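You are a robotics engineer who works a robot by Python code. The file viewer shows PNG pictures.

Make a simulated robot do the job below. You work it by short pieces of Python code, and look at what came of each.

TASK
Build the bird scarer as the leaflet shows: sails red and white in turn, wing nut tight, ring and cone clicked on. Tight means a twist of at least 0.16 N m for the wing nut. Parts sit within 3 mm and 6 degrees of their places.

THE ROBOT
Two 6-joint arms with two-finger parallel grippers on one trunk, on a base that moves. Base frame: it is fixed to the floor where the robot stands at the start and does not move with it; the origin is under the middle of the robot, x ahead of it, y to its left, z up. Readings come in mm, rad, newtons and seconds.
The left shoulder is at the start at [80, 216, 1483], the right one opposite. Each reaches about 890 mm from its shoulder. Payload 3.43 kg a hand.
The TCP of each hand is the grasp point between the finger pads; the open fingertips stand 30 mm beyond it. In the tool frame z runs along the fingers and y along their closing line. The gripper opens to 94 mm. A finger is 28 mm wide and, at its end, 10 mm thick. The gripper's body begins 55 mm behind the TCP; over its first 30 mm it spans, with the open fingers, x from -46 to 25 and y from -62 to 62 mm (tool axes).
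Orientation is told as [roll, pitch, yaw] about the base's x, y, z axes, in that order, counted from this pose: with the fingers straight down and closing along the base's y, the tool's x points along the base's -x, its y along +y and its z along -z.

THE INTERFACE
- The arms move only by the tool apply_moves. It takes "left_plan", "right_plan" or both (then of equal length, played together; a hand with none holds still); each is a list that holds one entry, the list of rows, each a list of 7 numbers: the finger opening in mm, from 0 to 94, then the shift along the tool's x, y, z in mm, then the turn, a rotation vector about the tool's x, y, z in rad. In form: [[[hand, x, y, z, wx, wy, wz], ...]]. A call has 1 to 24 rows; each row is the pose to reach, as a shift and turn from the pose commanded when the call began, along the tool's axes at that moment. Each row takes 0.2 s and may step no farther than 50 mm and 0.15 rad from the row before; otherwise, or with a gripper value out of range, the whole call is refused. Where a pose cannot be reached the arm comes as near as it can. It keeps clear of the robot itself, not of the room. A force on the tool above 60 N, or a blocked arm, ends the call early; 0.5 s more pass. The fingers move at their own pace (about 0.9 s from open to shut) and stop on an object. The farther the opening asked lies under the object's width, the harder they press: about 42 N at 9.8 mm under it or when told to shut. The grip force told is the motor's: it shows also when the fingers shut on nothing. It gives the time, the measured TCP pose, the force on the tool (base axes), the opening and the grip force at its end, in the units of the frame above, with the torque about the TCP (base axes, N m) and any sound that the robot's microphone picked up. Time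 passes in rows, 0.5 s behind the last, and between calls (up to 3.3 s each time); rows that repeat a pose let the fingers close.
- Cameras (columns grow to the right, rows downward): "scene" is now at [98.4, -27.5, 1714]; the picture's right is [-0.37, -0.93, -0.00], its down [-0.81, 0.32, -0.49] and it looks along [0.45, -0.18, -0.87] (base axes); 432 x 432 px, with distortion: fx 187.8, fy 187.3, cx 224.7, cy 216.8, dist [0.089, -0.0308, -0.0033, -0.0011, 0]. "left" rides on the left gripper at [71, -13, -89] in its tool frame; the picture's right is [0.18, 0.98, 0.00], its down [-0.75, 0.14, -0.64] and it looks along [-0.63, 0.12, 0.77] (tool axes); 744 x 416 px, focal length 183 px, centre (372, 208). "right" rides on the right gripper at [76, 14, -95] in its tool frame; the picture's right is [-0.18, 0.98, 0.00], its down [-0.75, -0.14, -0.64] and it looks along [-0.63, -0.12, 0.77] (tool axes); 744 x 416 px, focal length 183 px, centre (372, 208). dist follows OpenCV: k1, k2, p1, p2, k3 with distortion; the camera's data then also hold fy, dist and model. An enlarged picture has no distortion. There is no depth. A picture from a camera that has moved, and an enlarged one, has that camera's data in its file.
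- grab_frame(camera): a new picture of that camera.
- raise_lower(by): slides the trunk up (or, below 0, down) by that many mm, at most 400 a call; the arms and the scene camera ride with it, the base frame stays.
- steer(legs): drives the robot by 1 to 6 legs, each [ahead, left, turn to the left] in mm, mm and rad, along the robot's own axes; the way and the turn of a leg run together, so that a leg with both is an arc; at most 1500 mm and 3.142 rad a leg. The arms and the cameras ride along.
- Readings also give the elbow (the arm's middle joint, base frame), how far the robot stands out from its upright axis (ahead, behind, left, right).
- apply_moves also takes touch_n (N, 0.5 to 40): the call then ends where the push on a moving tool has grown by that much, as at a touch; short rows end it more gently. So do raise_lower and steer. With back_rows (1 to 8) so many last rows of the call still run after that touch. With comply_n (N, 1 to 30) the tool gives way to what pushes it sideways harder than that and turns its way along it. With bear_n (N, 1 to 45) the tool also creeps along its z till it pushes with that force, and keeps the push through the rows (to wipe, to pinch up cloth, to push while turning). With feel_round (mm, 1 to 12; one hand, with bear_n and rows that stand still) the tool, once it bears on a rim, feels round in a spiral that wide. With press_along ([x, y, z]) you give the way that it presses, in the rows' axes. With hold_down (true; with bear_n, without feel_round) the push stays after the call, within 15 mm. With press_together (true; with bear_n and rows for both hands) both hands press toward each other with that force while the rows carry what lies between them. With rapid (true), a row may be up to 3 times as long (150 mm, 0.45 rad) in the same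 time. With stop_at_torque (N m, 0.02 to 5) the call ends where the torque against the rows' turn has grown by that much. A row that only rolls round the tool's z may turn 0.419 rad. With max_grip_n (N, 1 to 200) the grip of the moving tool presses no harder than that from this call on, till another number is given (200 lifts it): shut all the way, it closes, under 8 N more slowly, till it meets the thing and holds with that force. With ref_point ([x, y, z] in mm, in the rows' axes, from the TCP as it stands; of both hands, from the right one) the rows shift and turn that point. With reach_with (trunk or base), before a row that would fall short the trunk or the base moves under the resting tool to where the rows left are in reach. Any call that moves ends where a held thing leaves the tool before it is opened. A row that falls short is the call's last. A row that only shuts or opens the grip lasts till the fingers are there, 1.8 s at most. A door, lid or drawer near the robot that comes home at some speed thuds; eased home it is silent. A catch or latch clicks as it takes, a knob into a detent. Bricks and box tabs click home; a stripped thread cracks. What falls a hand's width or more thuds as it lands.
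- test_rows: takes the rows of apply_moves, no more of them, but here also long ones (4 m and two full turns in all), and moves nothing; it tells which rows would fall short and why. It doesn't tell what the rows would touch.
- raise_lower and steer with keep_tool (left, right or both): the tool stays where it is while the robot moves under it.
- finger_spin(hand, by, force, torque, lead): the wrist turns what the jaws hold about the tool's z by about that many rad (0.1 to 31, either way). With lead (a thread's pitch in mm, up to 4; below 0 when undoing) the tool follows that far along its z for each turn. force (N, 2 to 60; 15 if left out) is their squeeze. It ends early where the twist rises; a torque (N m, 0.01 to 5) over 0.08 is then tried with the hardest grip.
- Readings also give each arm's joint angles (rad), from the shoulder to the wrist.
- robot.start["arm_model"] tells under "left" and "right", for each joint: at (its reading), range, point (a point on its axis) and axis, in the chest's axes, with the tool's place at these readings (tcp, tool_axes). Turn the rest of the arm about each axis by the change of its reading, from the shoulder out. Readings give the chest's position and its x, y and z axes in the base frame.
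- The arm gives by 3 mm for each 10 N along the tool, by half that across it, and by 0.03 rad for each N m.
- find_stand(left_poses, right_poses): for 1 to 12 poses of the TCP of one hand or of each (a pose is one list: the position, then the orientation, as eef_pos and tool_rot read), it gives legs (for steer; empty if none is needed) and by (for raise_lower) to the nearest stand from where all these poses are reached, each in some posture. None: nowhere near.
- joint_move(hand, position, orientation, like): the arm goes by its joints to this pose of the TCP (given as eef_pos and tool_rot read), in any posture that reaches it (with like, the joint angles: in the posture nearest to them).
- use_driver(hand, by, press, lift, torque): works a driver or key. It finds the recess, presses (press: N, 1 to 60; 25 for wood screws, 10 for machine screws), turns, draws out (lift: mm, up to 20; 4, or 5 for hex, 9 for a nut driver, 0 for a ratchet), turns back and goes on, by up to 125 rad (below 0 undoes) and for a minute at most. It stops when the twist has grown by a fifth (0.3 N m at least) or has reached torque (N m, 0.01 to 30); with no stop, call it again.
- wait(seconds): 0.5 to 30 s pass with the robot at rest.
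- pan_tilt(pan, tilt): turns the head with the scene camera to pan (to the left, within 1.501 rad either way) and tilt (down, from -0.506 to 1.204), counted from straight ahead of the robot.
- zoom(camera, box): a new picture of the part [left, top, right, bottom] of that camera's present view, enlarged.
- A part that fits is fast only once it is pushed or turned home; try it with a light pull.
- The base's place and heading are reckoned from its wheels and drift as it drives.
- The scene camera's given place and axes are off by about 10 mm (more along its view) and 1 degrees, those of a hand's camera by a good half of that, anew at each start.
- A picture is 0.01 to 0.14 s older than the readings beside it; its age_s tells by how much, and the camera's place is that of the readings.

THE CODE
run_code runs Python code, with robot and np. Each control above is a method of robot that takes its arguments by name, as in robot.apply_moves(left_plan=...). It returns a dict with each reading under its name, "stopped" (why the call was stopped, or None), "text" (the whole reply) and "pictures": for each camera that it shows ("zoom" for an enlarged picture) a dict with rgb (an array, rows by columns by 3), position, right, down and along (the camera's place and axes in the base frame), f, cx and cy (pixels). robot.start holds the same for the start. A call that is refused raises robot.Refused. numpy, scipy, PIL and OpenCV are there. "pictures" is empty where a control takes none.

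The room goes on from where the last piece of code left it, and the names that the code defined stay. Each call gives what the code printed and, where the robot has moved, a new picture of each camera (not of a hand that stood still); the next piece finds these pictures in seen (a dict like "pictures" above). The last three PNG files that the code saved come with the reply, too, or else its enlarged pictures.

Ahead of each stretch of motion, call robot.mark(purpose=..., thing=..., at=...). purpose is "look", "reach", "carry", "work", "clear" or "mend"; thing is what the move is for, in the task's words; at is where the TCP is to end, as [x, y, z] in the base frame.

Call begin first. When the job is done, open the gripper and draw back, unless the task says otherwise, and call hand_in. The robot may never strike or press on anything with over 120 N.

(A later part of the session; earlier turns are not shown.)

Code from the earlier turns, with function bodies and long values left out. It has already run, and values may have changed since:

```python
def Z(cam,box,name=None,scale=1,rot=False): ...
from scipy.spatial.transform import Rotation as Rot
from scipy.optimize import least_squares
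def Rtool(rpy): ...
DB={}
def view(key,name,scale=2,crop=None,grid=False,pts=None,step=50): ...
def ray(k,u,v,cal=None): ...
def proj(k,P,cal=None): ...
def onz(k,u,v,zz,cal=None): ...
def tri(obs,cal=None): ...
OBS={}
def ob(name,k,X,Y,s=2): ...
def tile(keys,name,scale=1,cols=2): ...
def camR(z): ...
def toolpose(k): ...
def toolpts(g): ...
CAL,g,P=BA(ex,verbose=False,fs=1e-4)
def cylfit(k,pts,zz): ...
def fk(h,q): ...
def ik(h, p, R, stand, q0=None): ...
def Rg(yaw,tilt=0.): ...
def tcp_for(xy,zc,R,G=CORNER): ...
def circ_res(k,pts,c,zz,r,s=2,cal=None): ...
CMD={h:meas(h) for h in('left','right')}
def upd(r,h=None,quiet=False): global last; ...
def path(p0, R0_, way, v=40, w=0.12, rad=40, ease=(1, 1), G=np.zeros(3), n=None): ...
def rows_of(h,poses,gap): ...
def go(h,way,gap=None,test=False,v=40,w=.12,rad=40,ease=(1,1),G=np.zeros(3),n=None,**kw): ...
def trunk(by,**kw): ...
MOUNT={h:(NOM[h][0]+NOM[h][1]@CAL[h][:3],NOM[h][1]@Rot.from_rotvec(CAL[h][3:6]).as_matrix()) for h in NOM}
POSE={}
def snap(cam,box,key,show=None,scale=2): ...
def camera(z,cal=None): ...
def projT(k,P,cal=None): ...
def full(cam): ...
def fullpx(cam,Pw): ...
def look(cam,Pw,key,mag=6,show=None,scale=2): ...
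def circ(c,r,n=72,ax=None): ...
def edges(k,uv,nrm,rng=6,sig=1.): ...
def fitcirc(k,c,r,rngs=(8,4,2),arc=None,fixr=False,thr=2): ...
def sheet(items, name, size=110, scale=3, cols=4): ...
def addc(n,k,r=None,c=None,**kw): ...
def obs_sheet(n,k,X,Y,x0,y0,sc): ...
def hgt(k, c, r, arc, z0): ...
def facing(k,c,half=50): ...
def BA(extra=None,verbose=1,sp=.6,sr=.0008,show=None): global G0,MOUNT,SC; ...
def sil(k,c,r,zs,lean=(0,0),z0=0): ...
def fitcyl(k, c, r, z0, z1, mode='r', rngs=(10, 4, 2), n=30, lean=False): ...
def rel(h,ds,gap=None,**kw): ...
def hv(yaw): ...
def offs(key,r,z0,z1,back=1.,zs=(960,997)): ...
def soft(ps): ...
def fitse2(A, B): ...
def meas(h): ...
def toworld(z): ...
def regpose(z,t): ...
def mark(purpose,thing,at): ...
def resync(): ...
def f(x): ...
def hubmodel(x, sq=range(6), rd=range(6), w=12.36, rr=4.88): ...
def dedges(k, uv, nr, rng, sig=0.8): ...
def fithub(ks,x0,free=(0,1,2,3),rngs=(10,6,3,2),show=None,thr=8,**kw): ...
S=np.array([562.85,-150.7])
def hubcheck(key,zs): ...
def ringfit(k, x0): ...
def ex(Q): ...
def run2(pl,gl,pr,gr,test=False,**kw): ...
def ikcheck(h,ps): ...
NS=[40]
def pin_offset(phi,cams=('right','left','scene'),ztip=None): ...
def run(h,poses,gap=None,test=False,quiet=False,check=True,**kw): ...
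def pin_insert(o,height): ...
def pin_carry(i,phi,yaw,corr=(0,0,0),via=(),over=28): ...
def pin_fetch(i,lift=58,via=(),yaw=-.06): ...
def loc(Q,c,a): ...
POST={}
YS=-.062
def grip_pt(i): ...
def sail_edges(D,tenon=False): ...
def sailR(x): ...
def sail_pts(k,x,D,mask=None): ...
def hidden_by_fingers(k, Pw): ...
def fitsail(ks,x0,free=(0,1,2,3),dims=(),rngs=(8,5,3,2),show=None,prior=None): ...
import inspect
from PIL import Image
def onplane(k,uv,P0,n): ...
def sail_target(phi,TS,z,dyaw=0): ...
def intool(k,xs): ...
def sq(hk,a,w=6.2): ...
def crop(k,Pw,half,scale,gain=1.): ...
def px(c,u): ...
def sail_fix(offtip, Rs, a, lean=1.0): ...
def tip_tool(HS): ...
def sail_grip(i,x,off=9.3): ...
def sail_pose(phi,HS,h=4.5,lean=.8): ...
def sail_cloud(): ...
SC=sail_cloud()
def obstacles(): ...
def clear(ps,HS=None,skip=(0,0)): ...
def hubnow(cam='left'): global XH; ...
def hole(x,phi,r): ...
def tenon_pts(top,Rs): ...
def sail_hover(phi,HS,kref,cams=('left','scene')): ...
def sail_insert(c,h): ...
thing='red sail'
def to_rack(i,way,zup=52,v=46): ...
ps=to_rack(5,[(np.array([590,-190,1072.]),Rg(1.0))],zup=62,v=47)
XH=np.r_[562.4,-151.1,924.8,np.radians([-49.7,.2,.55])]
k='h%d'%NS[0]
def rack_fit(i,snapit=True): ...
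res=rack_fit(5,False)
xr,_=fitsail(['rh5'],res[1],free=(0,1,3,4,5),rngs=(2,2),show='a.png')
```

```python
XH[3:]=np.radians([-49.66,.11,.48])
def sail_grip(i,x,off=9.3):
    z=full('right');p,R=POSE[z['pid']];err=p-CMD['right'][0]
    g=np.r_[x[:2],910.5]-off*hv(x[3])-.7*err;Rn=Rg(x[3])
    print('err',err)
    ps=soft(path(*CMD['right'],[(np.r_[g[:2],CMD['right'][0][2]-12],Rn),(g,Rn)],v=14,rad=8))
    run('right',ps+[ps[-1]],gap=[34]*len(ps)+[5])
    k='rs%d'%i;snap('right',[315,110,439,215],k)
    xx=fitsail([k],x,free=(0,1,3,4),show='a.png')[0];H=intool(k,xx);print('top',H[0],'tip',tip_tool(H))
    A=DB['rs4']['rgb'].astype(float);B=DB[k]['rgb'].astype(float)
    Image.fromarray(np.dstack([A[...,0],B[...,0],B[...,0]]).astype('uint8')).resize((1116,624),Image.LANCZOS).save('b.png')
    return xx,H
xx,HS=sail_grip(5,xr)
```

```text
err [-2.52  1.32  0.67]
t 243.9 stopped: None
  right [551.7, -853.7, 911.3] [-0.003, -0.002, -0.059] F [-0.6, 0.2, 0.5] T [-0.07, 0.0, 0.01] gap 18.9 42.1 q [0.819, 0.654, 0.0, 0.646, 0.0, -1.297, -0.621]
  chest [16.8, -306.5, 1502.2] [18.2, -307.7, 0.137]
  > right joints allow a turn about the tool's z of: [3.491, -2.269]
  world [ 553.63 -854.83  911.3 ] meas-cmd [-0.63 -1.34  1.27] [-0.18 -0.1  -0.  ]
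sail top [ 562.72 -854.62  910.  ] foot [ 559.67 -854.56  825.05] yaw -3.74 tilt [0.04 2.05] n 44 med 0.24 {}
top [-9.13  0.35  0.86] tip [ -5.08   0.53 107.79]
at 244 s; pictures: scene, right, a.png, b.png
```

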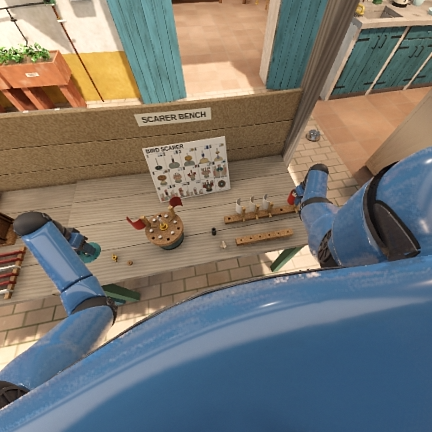

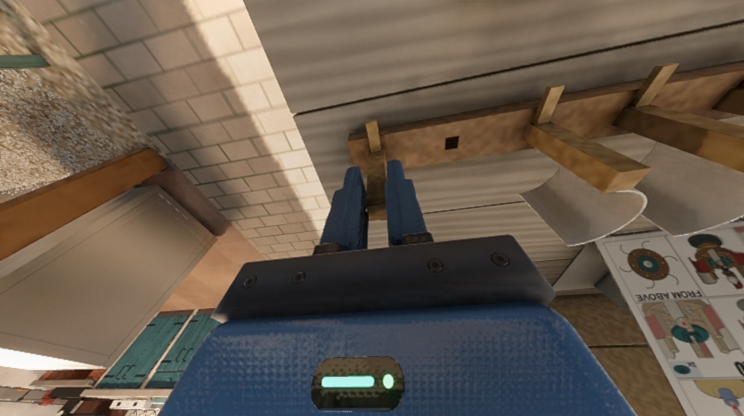

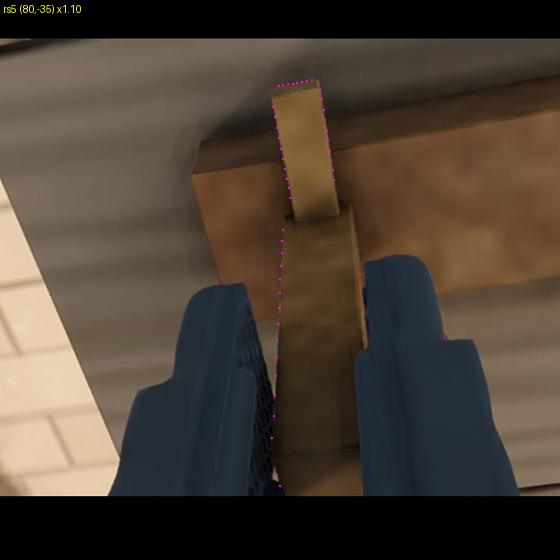

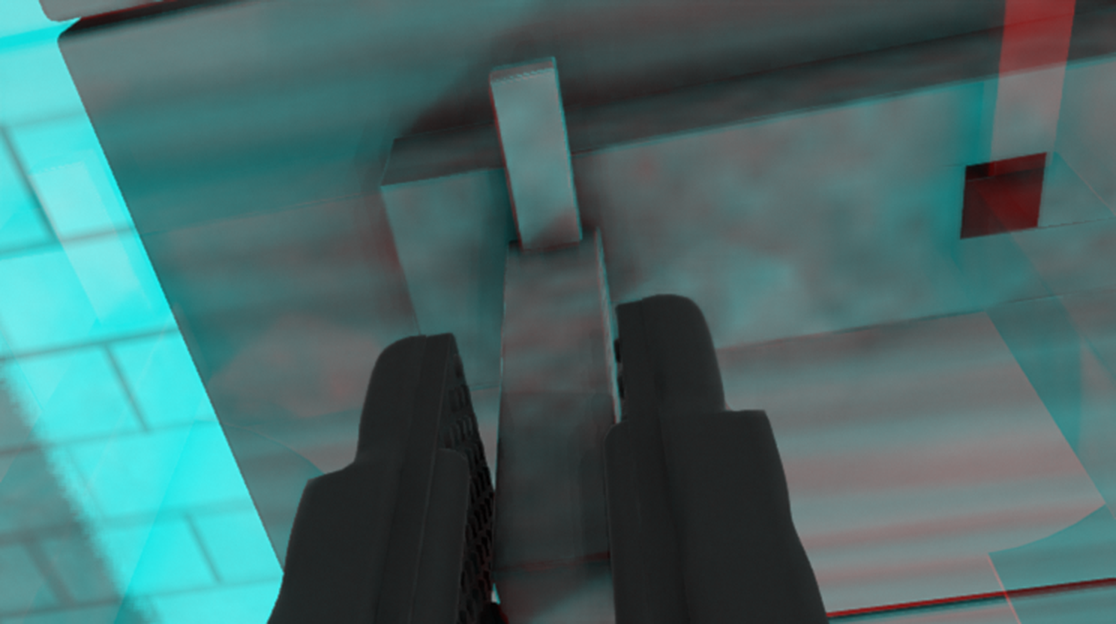

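```python
inrack=[1,2,3]
HS=(HS[0]+[-.5,0,0],HS[1])
pt,Rt=sail_pose(190.7,HS,h=5.5);p,R=CMD['right'];print(pt)
pt=pt-[.5,-1,0]
ps=[(p+[0,0,4],R)]+soft(path(p+[0,0,4],R,[(p+[0,0,55],R),(np.array([530,-790,1026.]),Rg(.55)),(np.array([522,-520,1028.]),Rg(1.9)),(np.array([503,-260,1046.]),Rg(3.15)),(np.r_[pt[:2],1054],Rt),(pt,Rt)],v=45,w=.145,rad=20))
print(len(ps));o=ikcheck('right',ps);clear(ps,HS,skip=(0,1))
for q in ps: print(q[0].round(0),end=' ')
```

```text
[ 503.44 -161.41 1038.46]
30
ik max err 0.0 j6 min -1.97 j7 -2.58 -0.62 elbow 0.66
{'sail-49': (np.float64(54.4), 28), 'sail70': (np.float64(53.6), 28), 'rack1': (np.float64(45.9), 15), 'rack2': (np.float64(35.4), 12), 'rack3': (np.float64(25.9), 9), 'shaft': (np.float64(21.9), 28), 'pins': (np.float64(9.7), 27), 'hub': (np.float64(13.5), 28)}
[ 554. -853.  914.] [ 554. -853.  930.] [ 553. -851.  961.] [ 549. -840.  978.] [ 543. -825.  992.] [ 538. -810. 1007.] [ 532. -792. 1021.] [ 529. -770. 1026.] [ 529. -741. 1026.] [ 528. -712. 1027.] [ 527. -683. 1027.] [ 526. -654. 1027.] [ 525. -625. 1027.] [ 524. -596. 1027.] [ 523. -567. 1028.] [ 523. -538. 1028.] [ 521. -509. 1029.] [ 519. -479. 1031.] [ 517. -449. 1033.] [ 515. -419. 1035.] [ 512. -389. 1037.] [ 510. -359. 1039.] [ 508. -328. 1041.] [ 506. -298. 1043.] [ 504. -270. 1045.] [ 503. -232. 1048.] [ 503. -187. 1052.] [ 503. -162. 1049.] [ 503. -161. 1041.] [ 503. -160. 1038.]
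at 244 s; pictures: none, as the robot has not moved
```

```python
mark('carry','red sail',pt-[0,0,27])
r=run('right',ps[:8],gap=5,quiet=True)
r=run('right',ps[8:],gap=5)
off,dy,Rs,n,a=sail_hover(190.7,HS,'rs5')
view('l%d'%n,'c.png',scale=2)
```

```text
t 250.7 stopped: None
  right [503.2, -159.9, 1037.0] [-0.007, -0.025, -2.958] F [0.5, -0.1, -1.2] T [0.03, 0.01, 0.0] gap 18.9 42.0 q [-0.6, 0.483, 0.0, 1.344, 0.019, -1.843, -2.581]
  chest [16.9, -307.3, 1502.1] [18.1, -307.8, 0.137]
  > right joints allow a turn about the tool's z of: [5.585, -0.349]
  world [ 502.94 -161.19 1037.  ] meas-cmd [-0.   -0.78 -1.46] [ 0.29  0.12 -0.18]
hub [ 562.63 -150.07  924.42] ang -49.71 tilt [0.11 0.48] n 31 med 0.12
tip offset [-0.46 -0.83  4.79] rad/tan [0.6  0.74] dyaw -0.13 sail lean [-0.67 -0.44] meas-cmd [ 0.5  -1.32 -1.1 ]
hub [ 561.73 -151.15  924.8 ] ang -49.73 tilt [0.11 0.48] n 33 med 0.21
scene failed
at 251 s; pictures: scene, right, a.png, b.png, c.png
```

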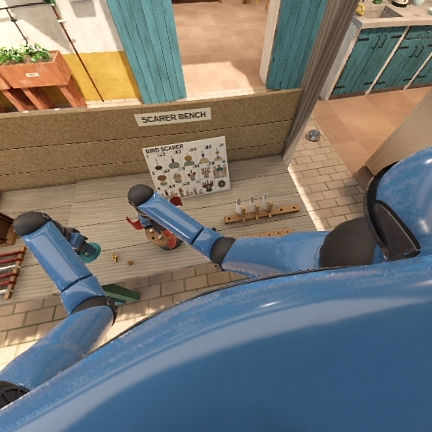

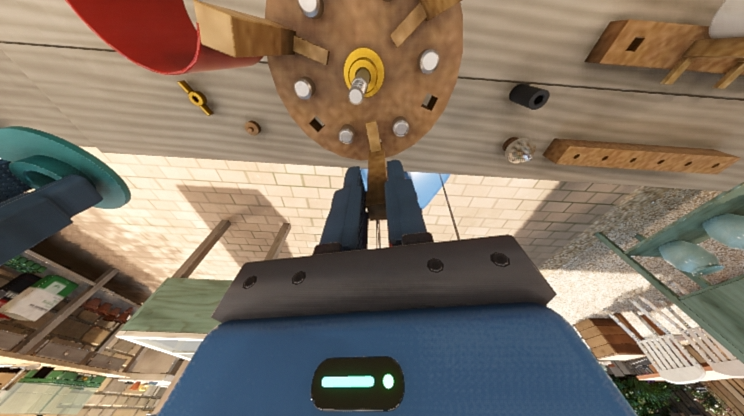

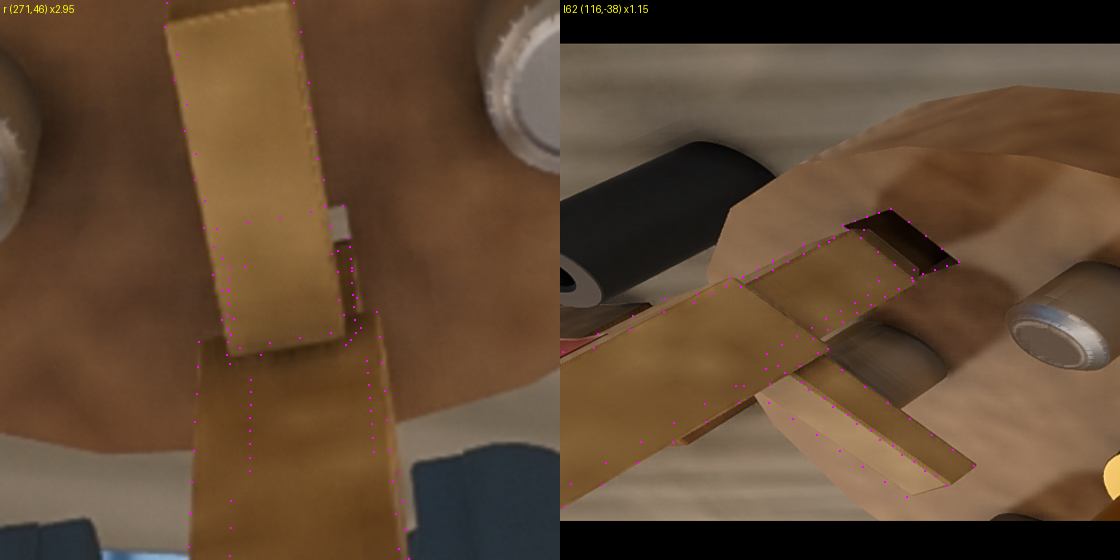

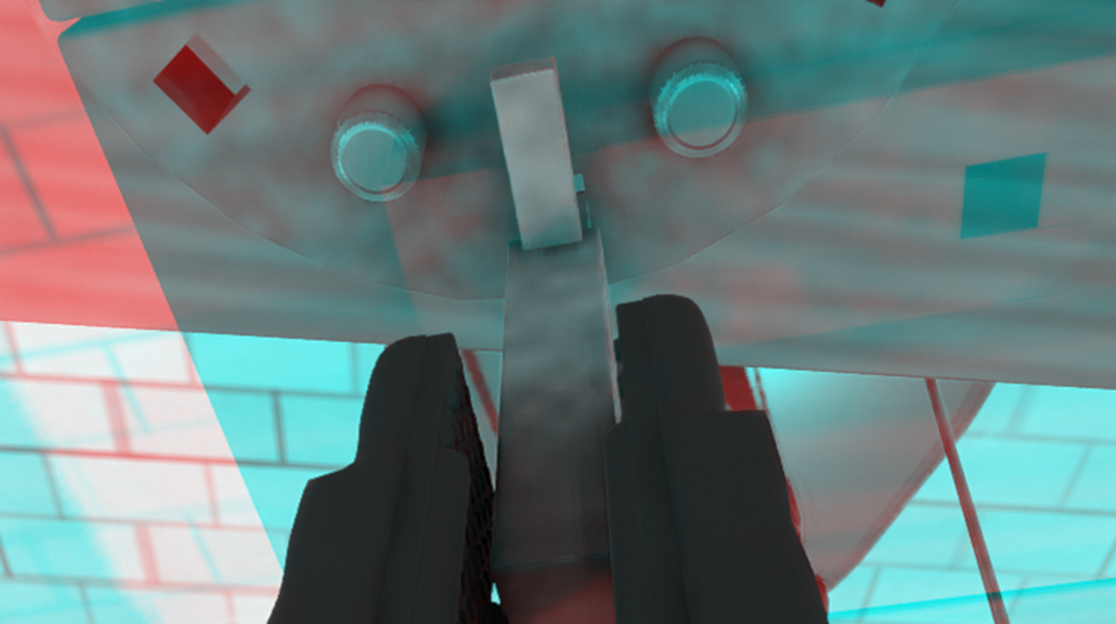

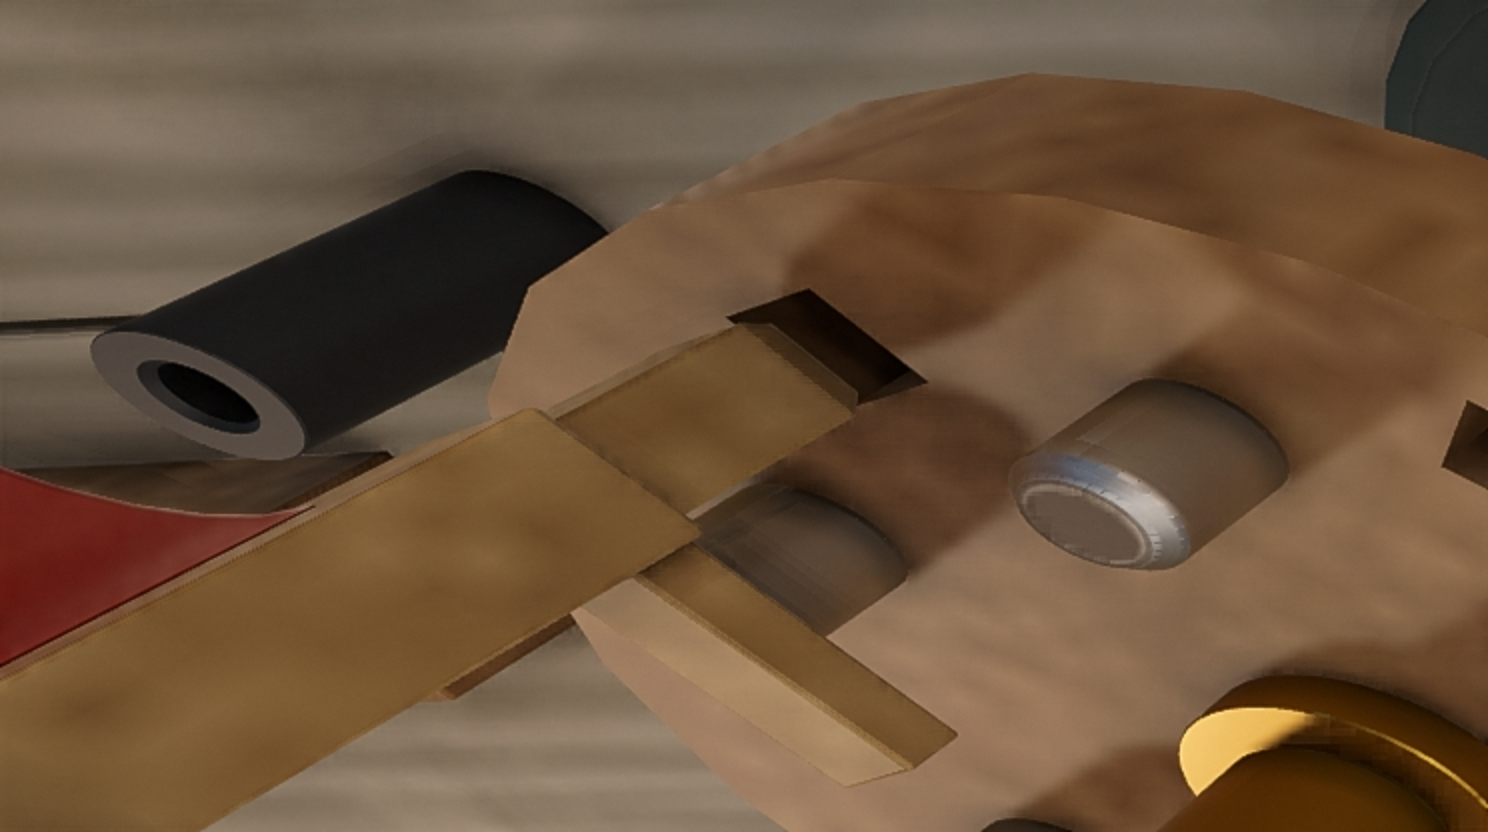

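```python
r=sail_insert([.2,.5],5.2)
```

```text
t 252.9 stopped: None
  right [502.9, -158.8, 1011.7] [-0.005, -0.022, -2.957] F [-0.1, 0.6, 4.5] T [0.03, 0.07, -0.01] gap 18.9 41.9 q [-0.604, 0.476, 0.0, 1.271, 0.017, -1.765, -2.58]
  chest [16.5, -306.8, 1502.2] [18.2, -307.7, 0.137]
  > right joints allow a turn about the tool's z of: [5.585, -0.349]
  world [ 502.64 -160.09 1011.7 ] meas-cmd [-0.5  -0.18  1.94] [ 0.21 -0.07 -0.12]
at 253 s; pictures: scene, right, a.png, b.png
```

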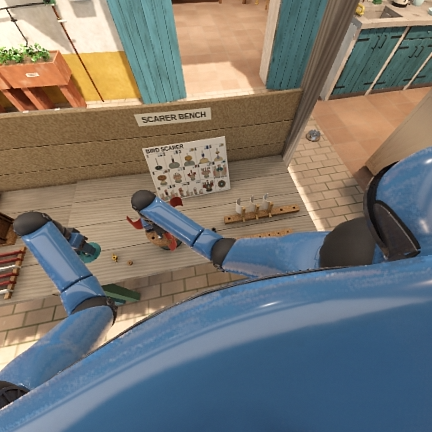

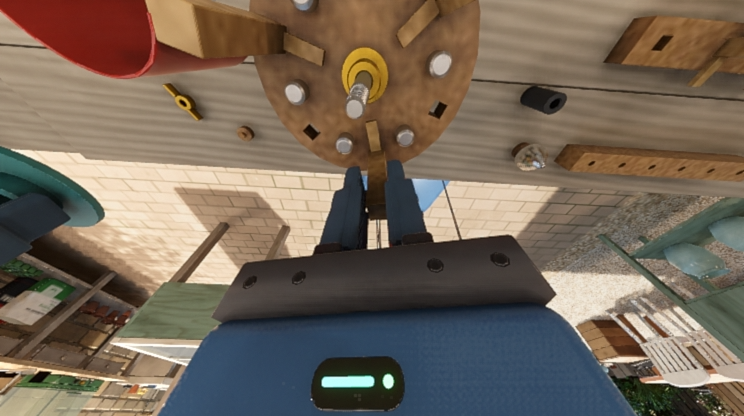

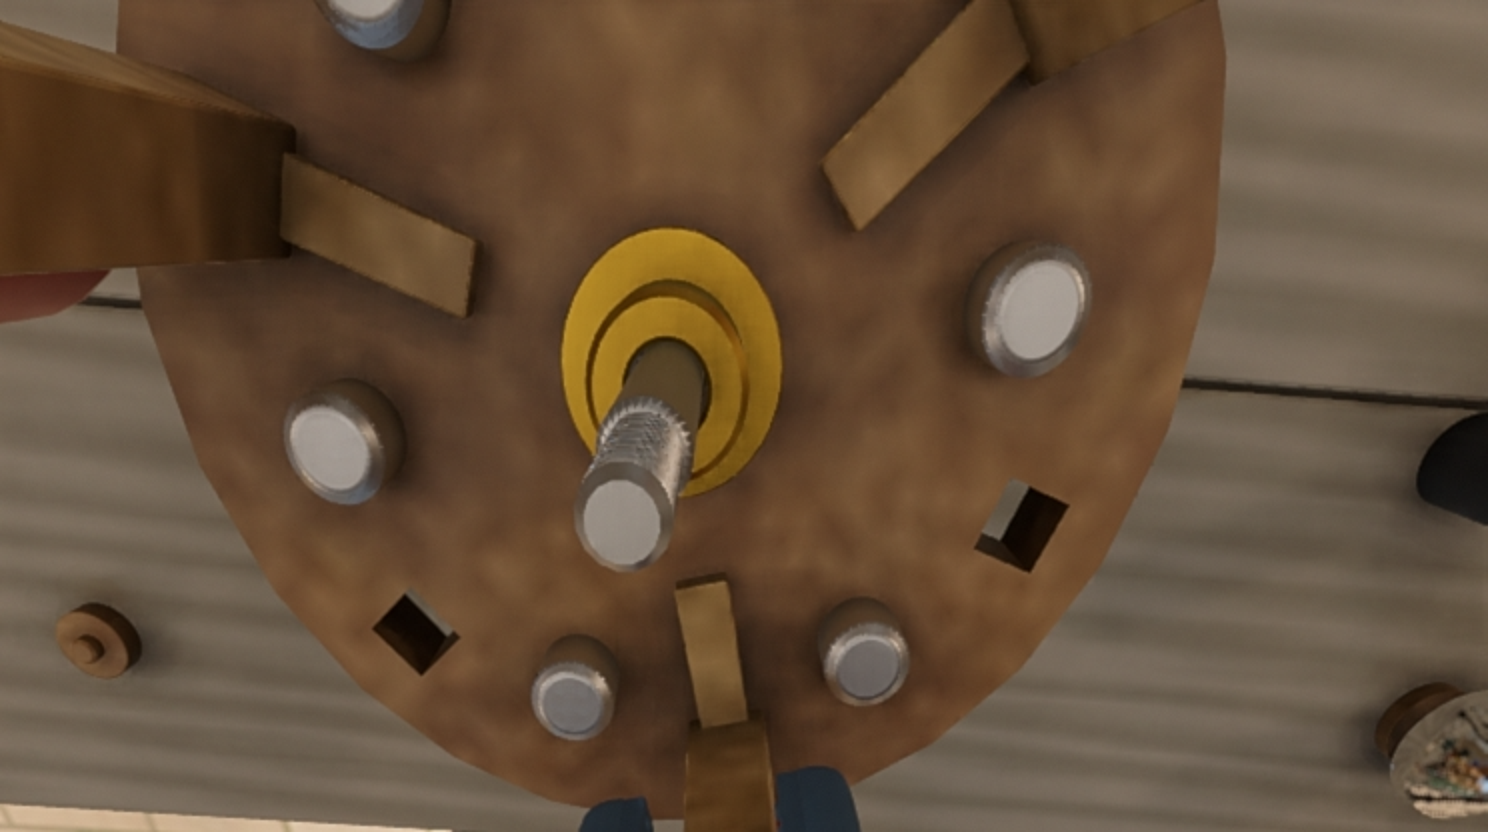

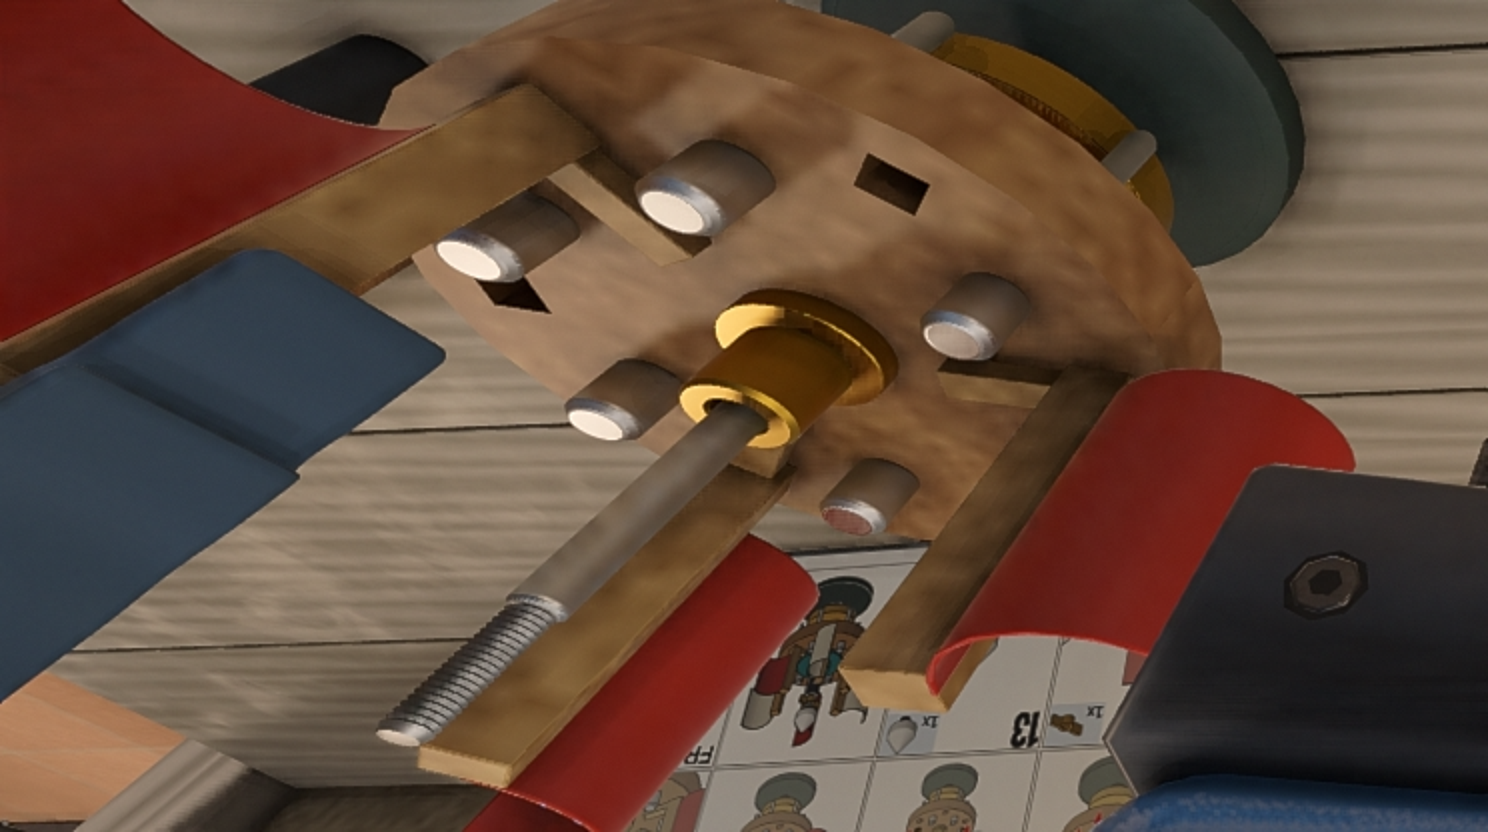

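```python
placed=[-49.3,70.7,190.7];thing='white sail'
ps=to_rack(3,[(np.array([512,-215,1058.]),Rg(2.95)),(np.array([545,-480,1020.]),Rg(1.3))],zup=50,v=42)
print([q[0].round(0) for q in ps])
```

```text
31
ik max err 0.0 j6 min -1.95 j7 -2.58 -0.33 elbow 1.26
{'sail-49': (np.float64(65.7), 6), 'sail70': (np.float64(80.7), 3), 'sail190': (np.float64(13.5), 3), 'rack1': (np.float64(64.7), 23), 'rack2': (np.float64(47.7), 30), 'rack3': (np.float64(14.2), 30), 'shaft': (np.float64(39.0), 4), 'pins': (np.float64(82.1), 3), 'hub': (np.float64(97.4), 8)}
[array([ 503., -160., 1010.]), array([ 503., -160., 1024.]), array([ 504., -162., 1052.]), array([ 507., -178., 1059.]), array([ 510., -197., 1059.]), array([ 513., -223., 1057.]), array([ 515., -239., 1055.]), array([ 518., -261., 1051.]), array([ 520., -283., 1048.]), array([ 523., -305., 1045.]), array([ 526., -327., 1042.]), array([ 529., -348., 1039.]), array([ 531., -370., 1036.]), array([ 534., -392., 1033.]), array([ 537., -414., 1029.]), array([ 539., -436., 1026.]), array([ 542., -458., 1023.]), array([ 545., -479., 1020.]), array([ 547., -502., 1016.]), array([ 548., -524., 1013.]), array([ 550., -546., 1009.]), array([ 552., -568., 1006.]), array([ 553., -591., 1002.]), array([ 555., -613.,  999.]), array([ 557., -635.,  995.]), array([ 558., -657.,  991.]), array([ 560., -679.,  988.]), array([ 561., -693.,  984.]), array([ 562., -702.,  964.]), array([ 562., -702.,  957.]), array([ 562., -702.,  954.])]
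at 253 s; pictures: none, as the robot has not moved
```

```python
mark('clear','red sail',ps[7][0])
r=run('right',ps[:8],gap=34,quiet=True)
mark('reach','white sail',ps[-1][0]-[0,0,44])
r=run('right',ps[8:],gap=34)
def rack_fit(i):
    k='rh%d'%i;snap('right',[320,100,440,200],k)
    import io,contextlib
    res=[]
    for d in (-3,-2,-1,0,1):
        x0=np.r_[POST[i][:2]+d*hv(YS)[:2],910,YS,0,np.radians(2.1)]
        b=io.StringIO()
        with contextlib.redirect_stdout(b): x,_=fitsail([k],x0,free=(0,1,3),rngs=(5,3,2))
        s=b.getvalue().split();res.append((int(s[s.index('n')+1]),x))
    print([(n,x[:2]) for n,x in res])
    x=max(res,key=lambda t:t[0])[1]
    return fitsail([k],x,free=(0,1,3,4,5),rngs=(2,2),show='a.png')[0]
xr=rack_fit(3)
def hubnow(show=None):
    global XH
    NS[0]+=1;k='h%d'%NS[0];look('scene',np.r_[S,930],k);x=fithub(k,XH,free=(0,1,3),rngs=(3,2,2),show=show)
    XH=np.r_[562.4,-151.1,924.8,x[3],0,0];return k
hubnow('b.png')
```

```text
t 261.1 stopped: None
  right [561.4, -698.8, 953.7] [-0.003, 0.003, -0.064] F [-0.8, -0.3, 0.5] T [0.02, -0.02, -0.02] gap 34.1 0.0 q [0.55, 0.339, 0.0, 1.306, -0.003, -1.646, -0.347]
  chest [18.3, -307.1, 1502.1] [18.2, -307.7, 0.137]
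  > right joints allow a turn about the tool's z of: [3.316, -2.618]
  world [ 562.84 -699.9   953.7 ] meas-cmd [ 0.95  2.4  -0.3 ] [-0.16  0.18  0.07]
[(28, array([ 569.02, -703.86])), (30, array([ 570.67, -704.06])), (41, array([ 572.19, -704.27])), (57, array([ 572.3 , -703.23])), (58, array([ 573.81, -703.4 ]))]
sail top [ 573.31 -703.25  910.  ] foot [ 570.77 -703.56  825.04] yaw -3.65 tilt [-0.21  1.71] n 60 med 0.28 {}
Traceback (most recent call last):
  File "code121", line 23, in <module>
    hubnow('b.png')
    ~~~~~~^^^^^^^^^
  File "code121", line 21, in hubnow
    NS[0]+=1;k='h%d'%NS[0];look('scene',np.r_[S,930],k);x=fithub(k,XH,free=(0,1,3),rngs=(3,2,2),show=show)
                           ~~~~^^^^^^^^^^^^^^^^^^^^^^^^
  File "code16", line 44, in look
    if not(0<u[0]<W and 0<u[1]<H): print(key,'out of view',u);return None
           ^^^^^^^^
ValueError: The truth value of an array with more than one element is ambiguous. Use a.any() or a.all()
at 261 s; pictures: scene, right, a.png
```

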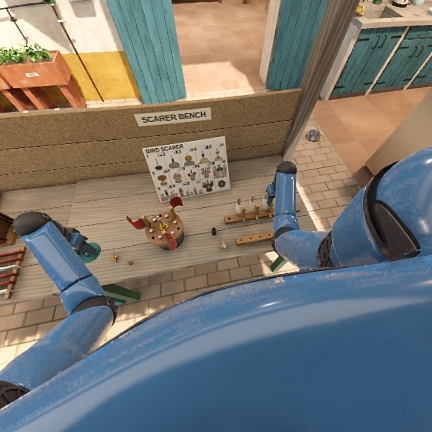

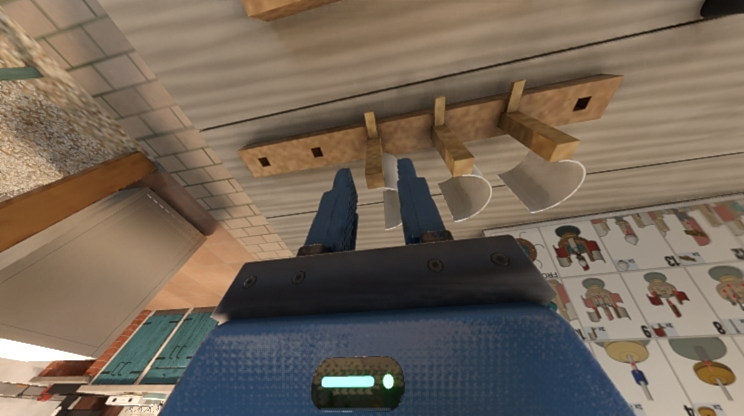

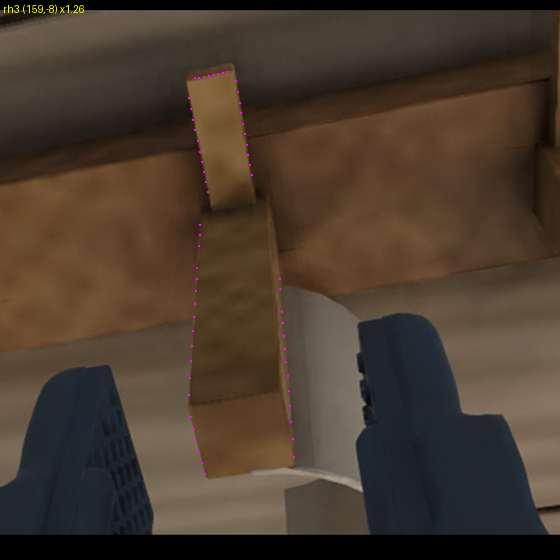

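```python
xr=fitsail(['rh3'],np.r_[572.3,-703.23,910,YS,0,np.radians(2.1)],free=(0,1,3,4),rngs=(2,2),show='a.png')[0]
```

```text
sail top [ 572.3  -703.18  910.  ] foot [ 569.19 -703.38  825.06] yaw -3.53 tilt [-0.13  2.1 ] n 59 med 0.28 {}
at 261 s; pictures: a.png
```

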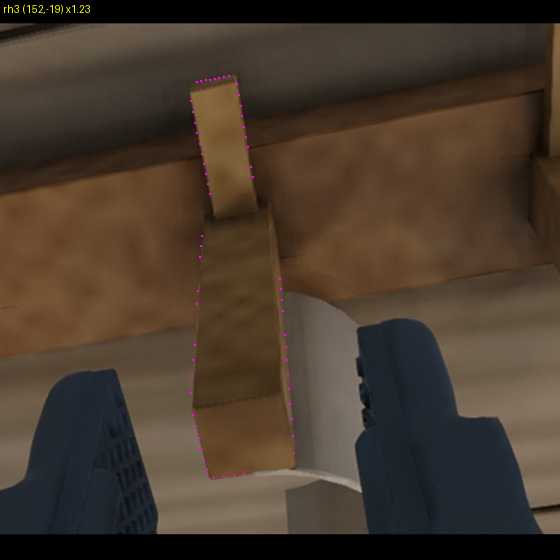

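```python
print(S,np.r_[S,930]); print(proj(DB['_scene'],np.r_[S,930]))
```

```text
[ 562.85 -150.7 ] [ 562.85 -150.7   930.  ]
[[[ 220.06  169.84]
  [ 220.3   170.47]
  [ 220.65  173.2 ]]

 [[ 298.01  152.1 ]
  [ 297.64  152.81]
  [ 295.56  155.32]]

 [[ 377.4   220.12]
  [ 376.34  220.15]
  [ 372.15  219.51]]

 ...

 [[ -84.89  -14.38]
  [ -84.11  -15.63]
  [ -78.46  -18.64]]

 [[-462.73  100.32]
  [-469.09   97.45]
  [-488.2    85.17]]

 [[-244.74  288.09]
  [-249.34  288.27]
  [-267.08  287.17]]]
at 261 s; pictures: none, as the robot has not moved
```

```python
SAILC=SC
import re
ob=[(n_,k_,u_,v_) for n_ in OBS for k_,u_,v_ in OBS[n_] if DB[k_]['cam']=='scene']
def f_(s_): return np.r_[s_/np.r_[6,6,14,.012,.012,.012],np.concatenate([proj(k_,P[n_],(MOUNT,s_,POSE))-[u_,v_] for n_,k_,u_,v_ in ob])]
s_=least_squares(f_,np.zeros(6),x_scale='jac',loss='soft_l1');SC=s_.x.copy();print(len(ob),SC[:3],np.degrees(SC[3:]),np.median(abs(s_.fun)))
fithub('s55h',np.r_[562.6,-151.3,924.8,-.86,0,0],free=(0,1,3),rngs=(6,3,2));print('earlier: 562.03 -151.53 ang -49.41')
exec(inspect.getsource(obstacles).replace('SC@','SAILC@'));exec(inspect.getsource(clear).replace('SC@','SAILC@'))
hubnow('b.png');print(XH)
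```

```text
28 [-2.47  8.33 -5.53] [-0.01  1.1   0.62] 0.23627252632567775
hub [ 562.03 -151.54  924.8 ] ang -49.41 tilt [0. 0.] n 107 med 0.1
earlier: 562.03 -151.53 ang -49.41
hub [ 562.09 -150.57  924.8 ] ang -50.68 tilt [0.11 0.48] n 62 med 0.17
[ 562.4  -151.1   924.8    -0.88    0.      0.  ]
at 261 s; pictures: b.png
```

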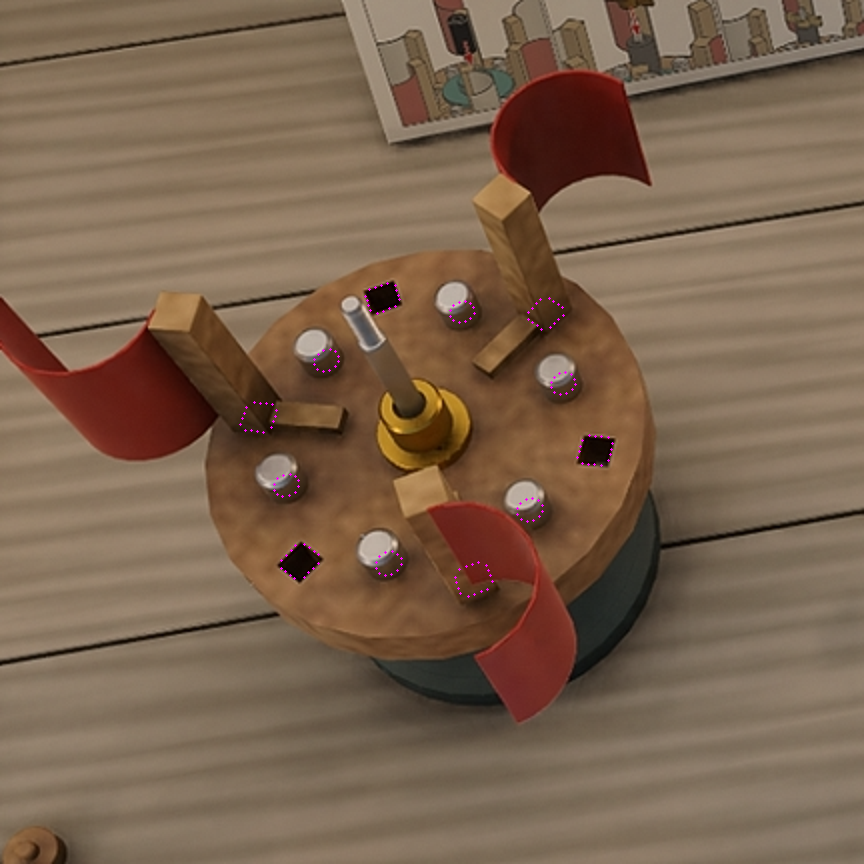

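```python
xx,HS=sail_grip(3,xr)
inrack=[1,2]
HS=(HS[0]+[-.4,0,0],HS[1])
pt,Rt=sail_pose(130.7,HS,h=5.5);p,R=CMD['right'];print(pt)
pt=pt-[.5,-.5,0]
ps=[(p+[0,0,4],R)]+soft(path(p+[0,0,4],R,[(p+[0,0,55],R),(np.array([528,-660,1026.]),Rg(.15)),(np.array([545,-400,1045.]),Rg(1.1)),(np.array([540,-255,1092.]),Rg(1.6)),(np.array([531,-170,1106.]),Rg(1.8)),(np.r_[pt[:2],1106],Rt),(pt,Rt)],v=47,w=.145,rad=20))
print(len(ps));o_=ikcheck('right',ps);clear(ps,HS,skip=(0,1))
for q in ps: print(q[0].round(0),end=' ')
```

```text
err [0.88 2.45 0.51]
t 263.3 stopped: None
  right [560.3, -704.0, 911.2] [-0.003, 0.003, -0.064] F [0.2, -0.4, 0.7] T [0.0, 0.0, 0.03] gap 19.4 41.9 q [0.559, 0.356, 0.0, 1.143, -0.005, -1.499, -0.356]
  chest [18.3, -307.2, 1502.1] [18.2, -307.7, 0.137]
  > right joints allow a turn about the tool's z of: [3.316, -2.618]
  world [ 561.75 -705.11  911.2 ] meas-cmd [-0.65 -0.79  1.06] [-0.16  0.18  0.05]
sail top [ 572.53 -705.6   910.  ] foot [ 569.42 -704.72  825.06] yaw -3.56 tilt [0.59 2.1 ] n 40 med 0.15 {}
top [-11.11   0.34   0.87] tip [ -7.45   1.52 107.8 ]
[ 525.93 -106.03 1037.93]
24
ik max err 5.01 j6 min -2.01 j7 -1.47 -0.35 elbow 1.07
{'sail-49': (np.float64(49.1), 14), 'sail70': (np.float64(28.6), 22), 'sail190': (np.float64(13.1), 15), 'rack1': (np.float64(29.1), 7), 'rack2': (np.float64(18.4), 3), 'shaft': (np.float64(13.7), 19), 'pins': (np.float64(18.1), 21), 'hub': (np.float64(13.0), 22)}
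[ 562. -704.  914.] [ 562. -704.  930.] [ 561. -702.  962.] [ 544. -681.  997.] [ 529. -652. 1025.] [ 531. -619. 1029.] [ 533. -580. 1032.] [ 536. -542. 1035.] [ 538. -503. 1037.] [ 541. -465. 1040.] [ 543. -426. 1043.] [ 545. -389. 1049.] [ 543. -347. 1062.] [ 542. -307. 1075.] [ 540. -266. 1088.] [ 537. -225. 1097.] [ 532. -180. 1104.] [ 530. -154. 1106.] [ 528. -134. 1106.] [ 526. -116. 1104.] [ 525. -106. 1077.] [ 525. -106. 1049.] [ 525. -106. 1041.] [ 525. -106. 1038.]
at 263 s; pictures: scene, right, a.png, b.png
```

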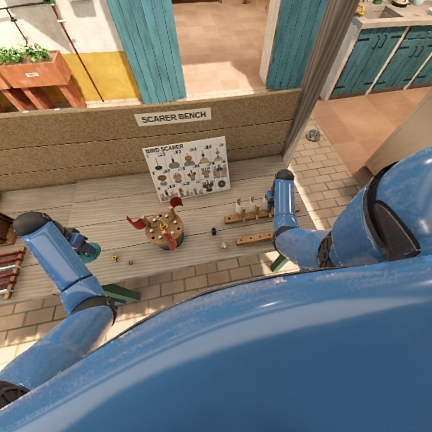

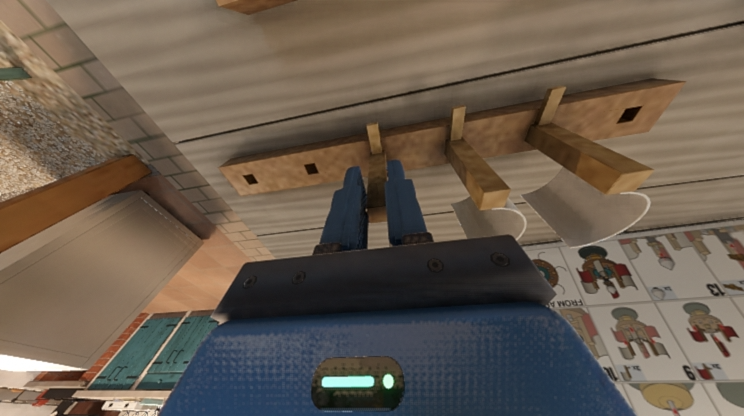

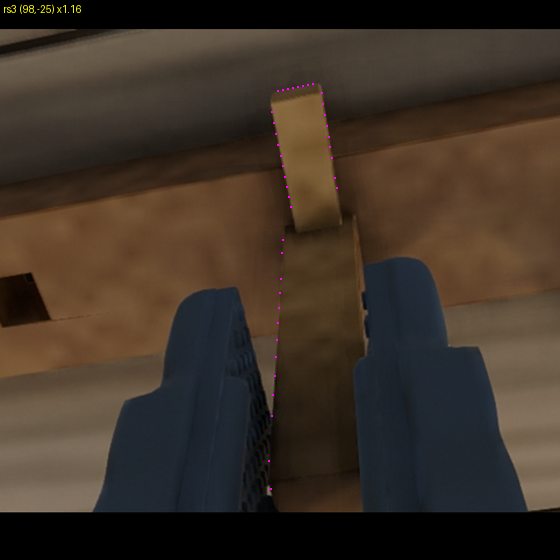

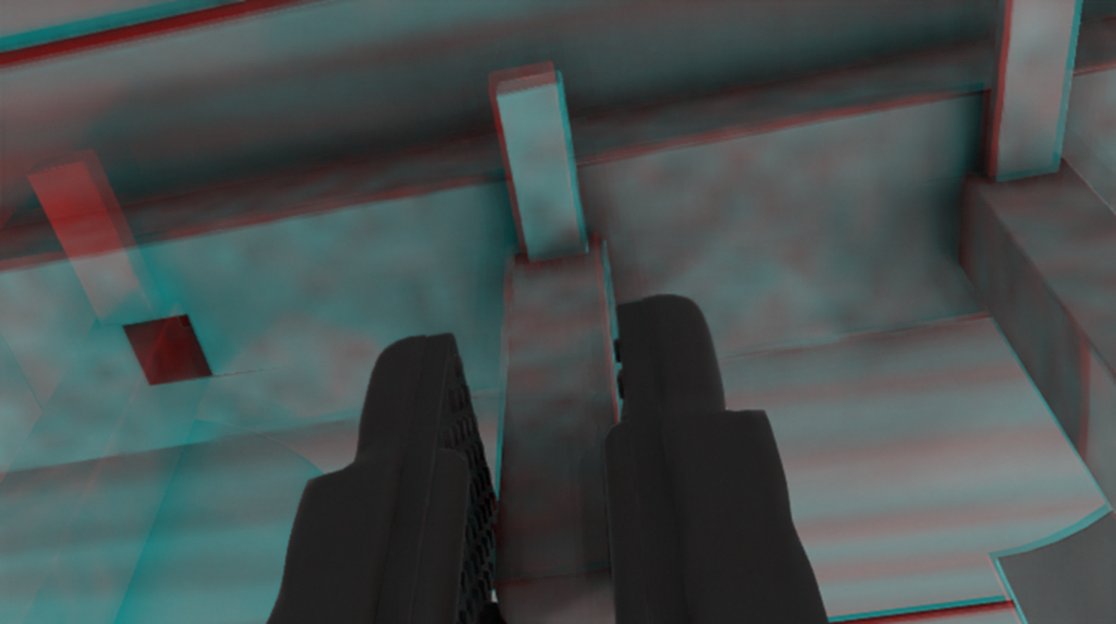

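```python
def Rout(yaw,pos,deg,sh=(132,-510)):
    d=np.array(pos[:2],float)-sh;d/=np.linalg.norm(d)
    return Rot.from_rotvec(np.radians(deg)*np.array([d[1],-d[0],0])).as_matrix()@Rg(yaw)
def W(pos,yaw,deg=0): return (np.array(pos,float),Rout(yaw,pos,deg))
print(Rout(0,[600,-510],3)[:,2])
ps=[(p+[0,0,4],R)]+soft(path(p+[0,0,4],R,[(p+[0,0,60],R),W([528,-665,1026],.15),W([543,-400,1045],1.1,1),W([534,-255,1092],1.6,3),W([526,-172,1106],1.8,2.5),(np.r_[pt[:2],1106],Rt),(pt,Rt)],v=47,w=.147,rad=20))
print(len(ps));o_=ikcheck('right',ps);clear(ps,HS,skip=(0,1));print(o_[:,3].round(2))
```

```text
[ 0.05  0.   -1.  ]
24
ik max err 0.0 j6 min -2.0 j7 -1.47 -0.35 elbow 1.07
{'sail-49': (np.float64(50.7), 14), 'sail70': (np.float64(28.6), 22), 'sail190': (np.float64(12.6), 15), 'rack1': (np.float64(29.0), 7), 'rack2': (np.float64(21.7), 3), 'shaft': (np.float64(14.7), 19), 'pins': (np.float64(18.1), 21), 'hub': (np.float64(13.0), 22)}
[-1.51 -1.56 -1.67 -1.81 -1.92 -1.94 -1.95 -1.96 -1.96 -1.96 -1.96 -1.97 -1.98 -2.   -2.   -2.   -1.98 -1.96 -1.93 -1.9  -1.81 -1.73 -1.71 -1.7 ]
at 263 s; pictures: none, as the robot has not moved
```

```python
ps=[(p+[0,0,4],R)]+soft(path(p+[0,0,4],R,[(p+[0,0,60],R),W([528,-665,1026],.15),W([541,-400,1045],1.1,2),W([532,-255,1092],1.6,4.5),W([524,-174,1106],1.8,4),(np.r_[pt[:2],1106],Rt),(pt,Rt)],v=47,w=.147,rad=20))
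print(len(ps));o_=ikcheck('right',ps);clear(ps,HS,skip=(0,1))
assert len(ps)<=24 and o_[:,3].min()>-1.99
mark('carry','white sail',pt-[0,0,27])
r=run('right',ps,gap=5)
off,dy,Rs,n,a=sail_hover(130.7,HS,'rs3')
view('l%d'%n,'c.png',scale=2)
```

```text
24
ik max err 0.0 j6 min -1.99 j7 -1.47 -0.35 elbow 1.07
{'sail-49': (np.float64(51.0), 14), 'sail70': (np.float64(28.6), 22), 'sail190': (np.float64(13.0), 15), 'rack1': (np.float64(29.0), 7), 'rack2': (np.float64(21.7), 3), 'shaft': (np.float64(14.8), 19), 'pins': (np.float64(18.1), 21), 'hub': (np.float64(13.0), 22)}
t 268.5 stopped: None
  right [524.3, -101.9, 1036.7] [-0.014, -0.02, 2.256] F [-0.2, 0.2, -0.3] T [-0.04, -0.04, 0.03] gap 19.4 42.1 q [-0.649, 0.641, 0.0, 1.072, 0.017, -1.696, -1.464]
  chest [18.2, -306.7, 1502.1] [18.2, -307.7, 0.137]
  > right joints allow a turn about the tool's z of: [4.363, -1.396]
  world [ 523.86 -103.12 1036.7 ] meas-cmd [-1.57  2.41 -1.23] [ 0.1  -0.14  0.04]
hub [ 562.03 -150.1   924.93] ang -50.51 tilt [0. 0.] n 23 med 0.05
tip offset [-0.99  1.72  3.46] rad/tan [ 1.96 -0.33] dyaw -0.14 sail lean [-0.65  0.52] meas-cmd [-1.28  1.91 -1.91]
hub [ 564.24 -150.68  924.8 ] ang -48.99 tilt [0. 0.] n 14 med 0.15
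hub [ 560.85 -151.74  924.8 ] ang -52.16 tilt [0. 0.] n 21 med 0.2
at 269 s; pictures: scene, right, a.png, b.png, c.png
```

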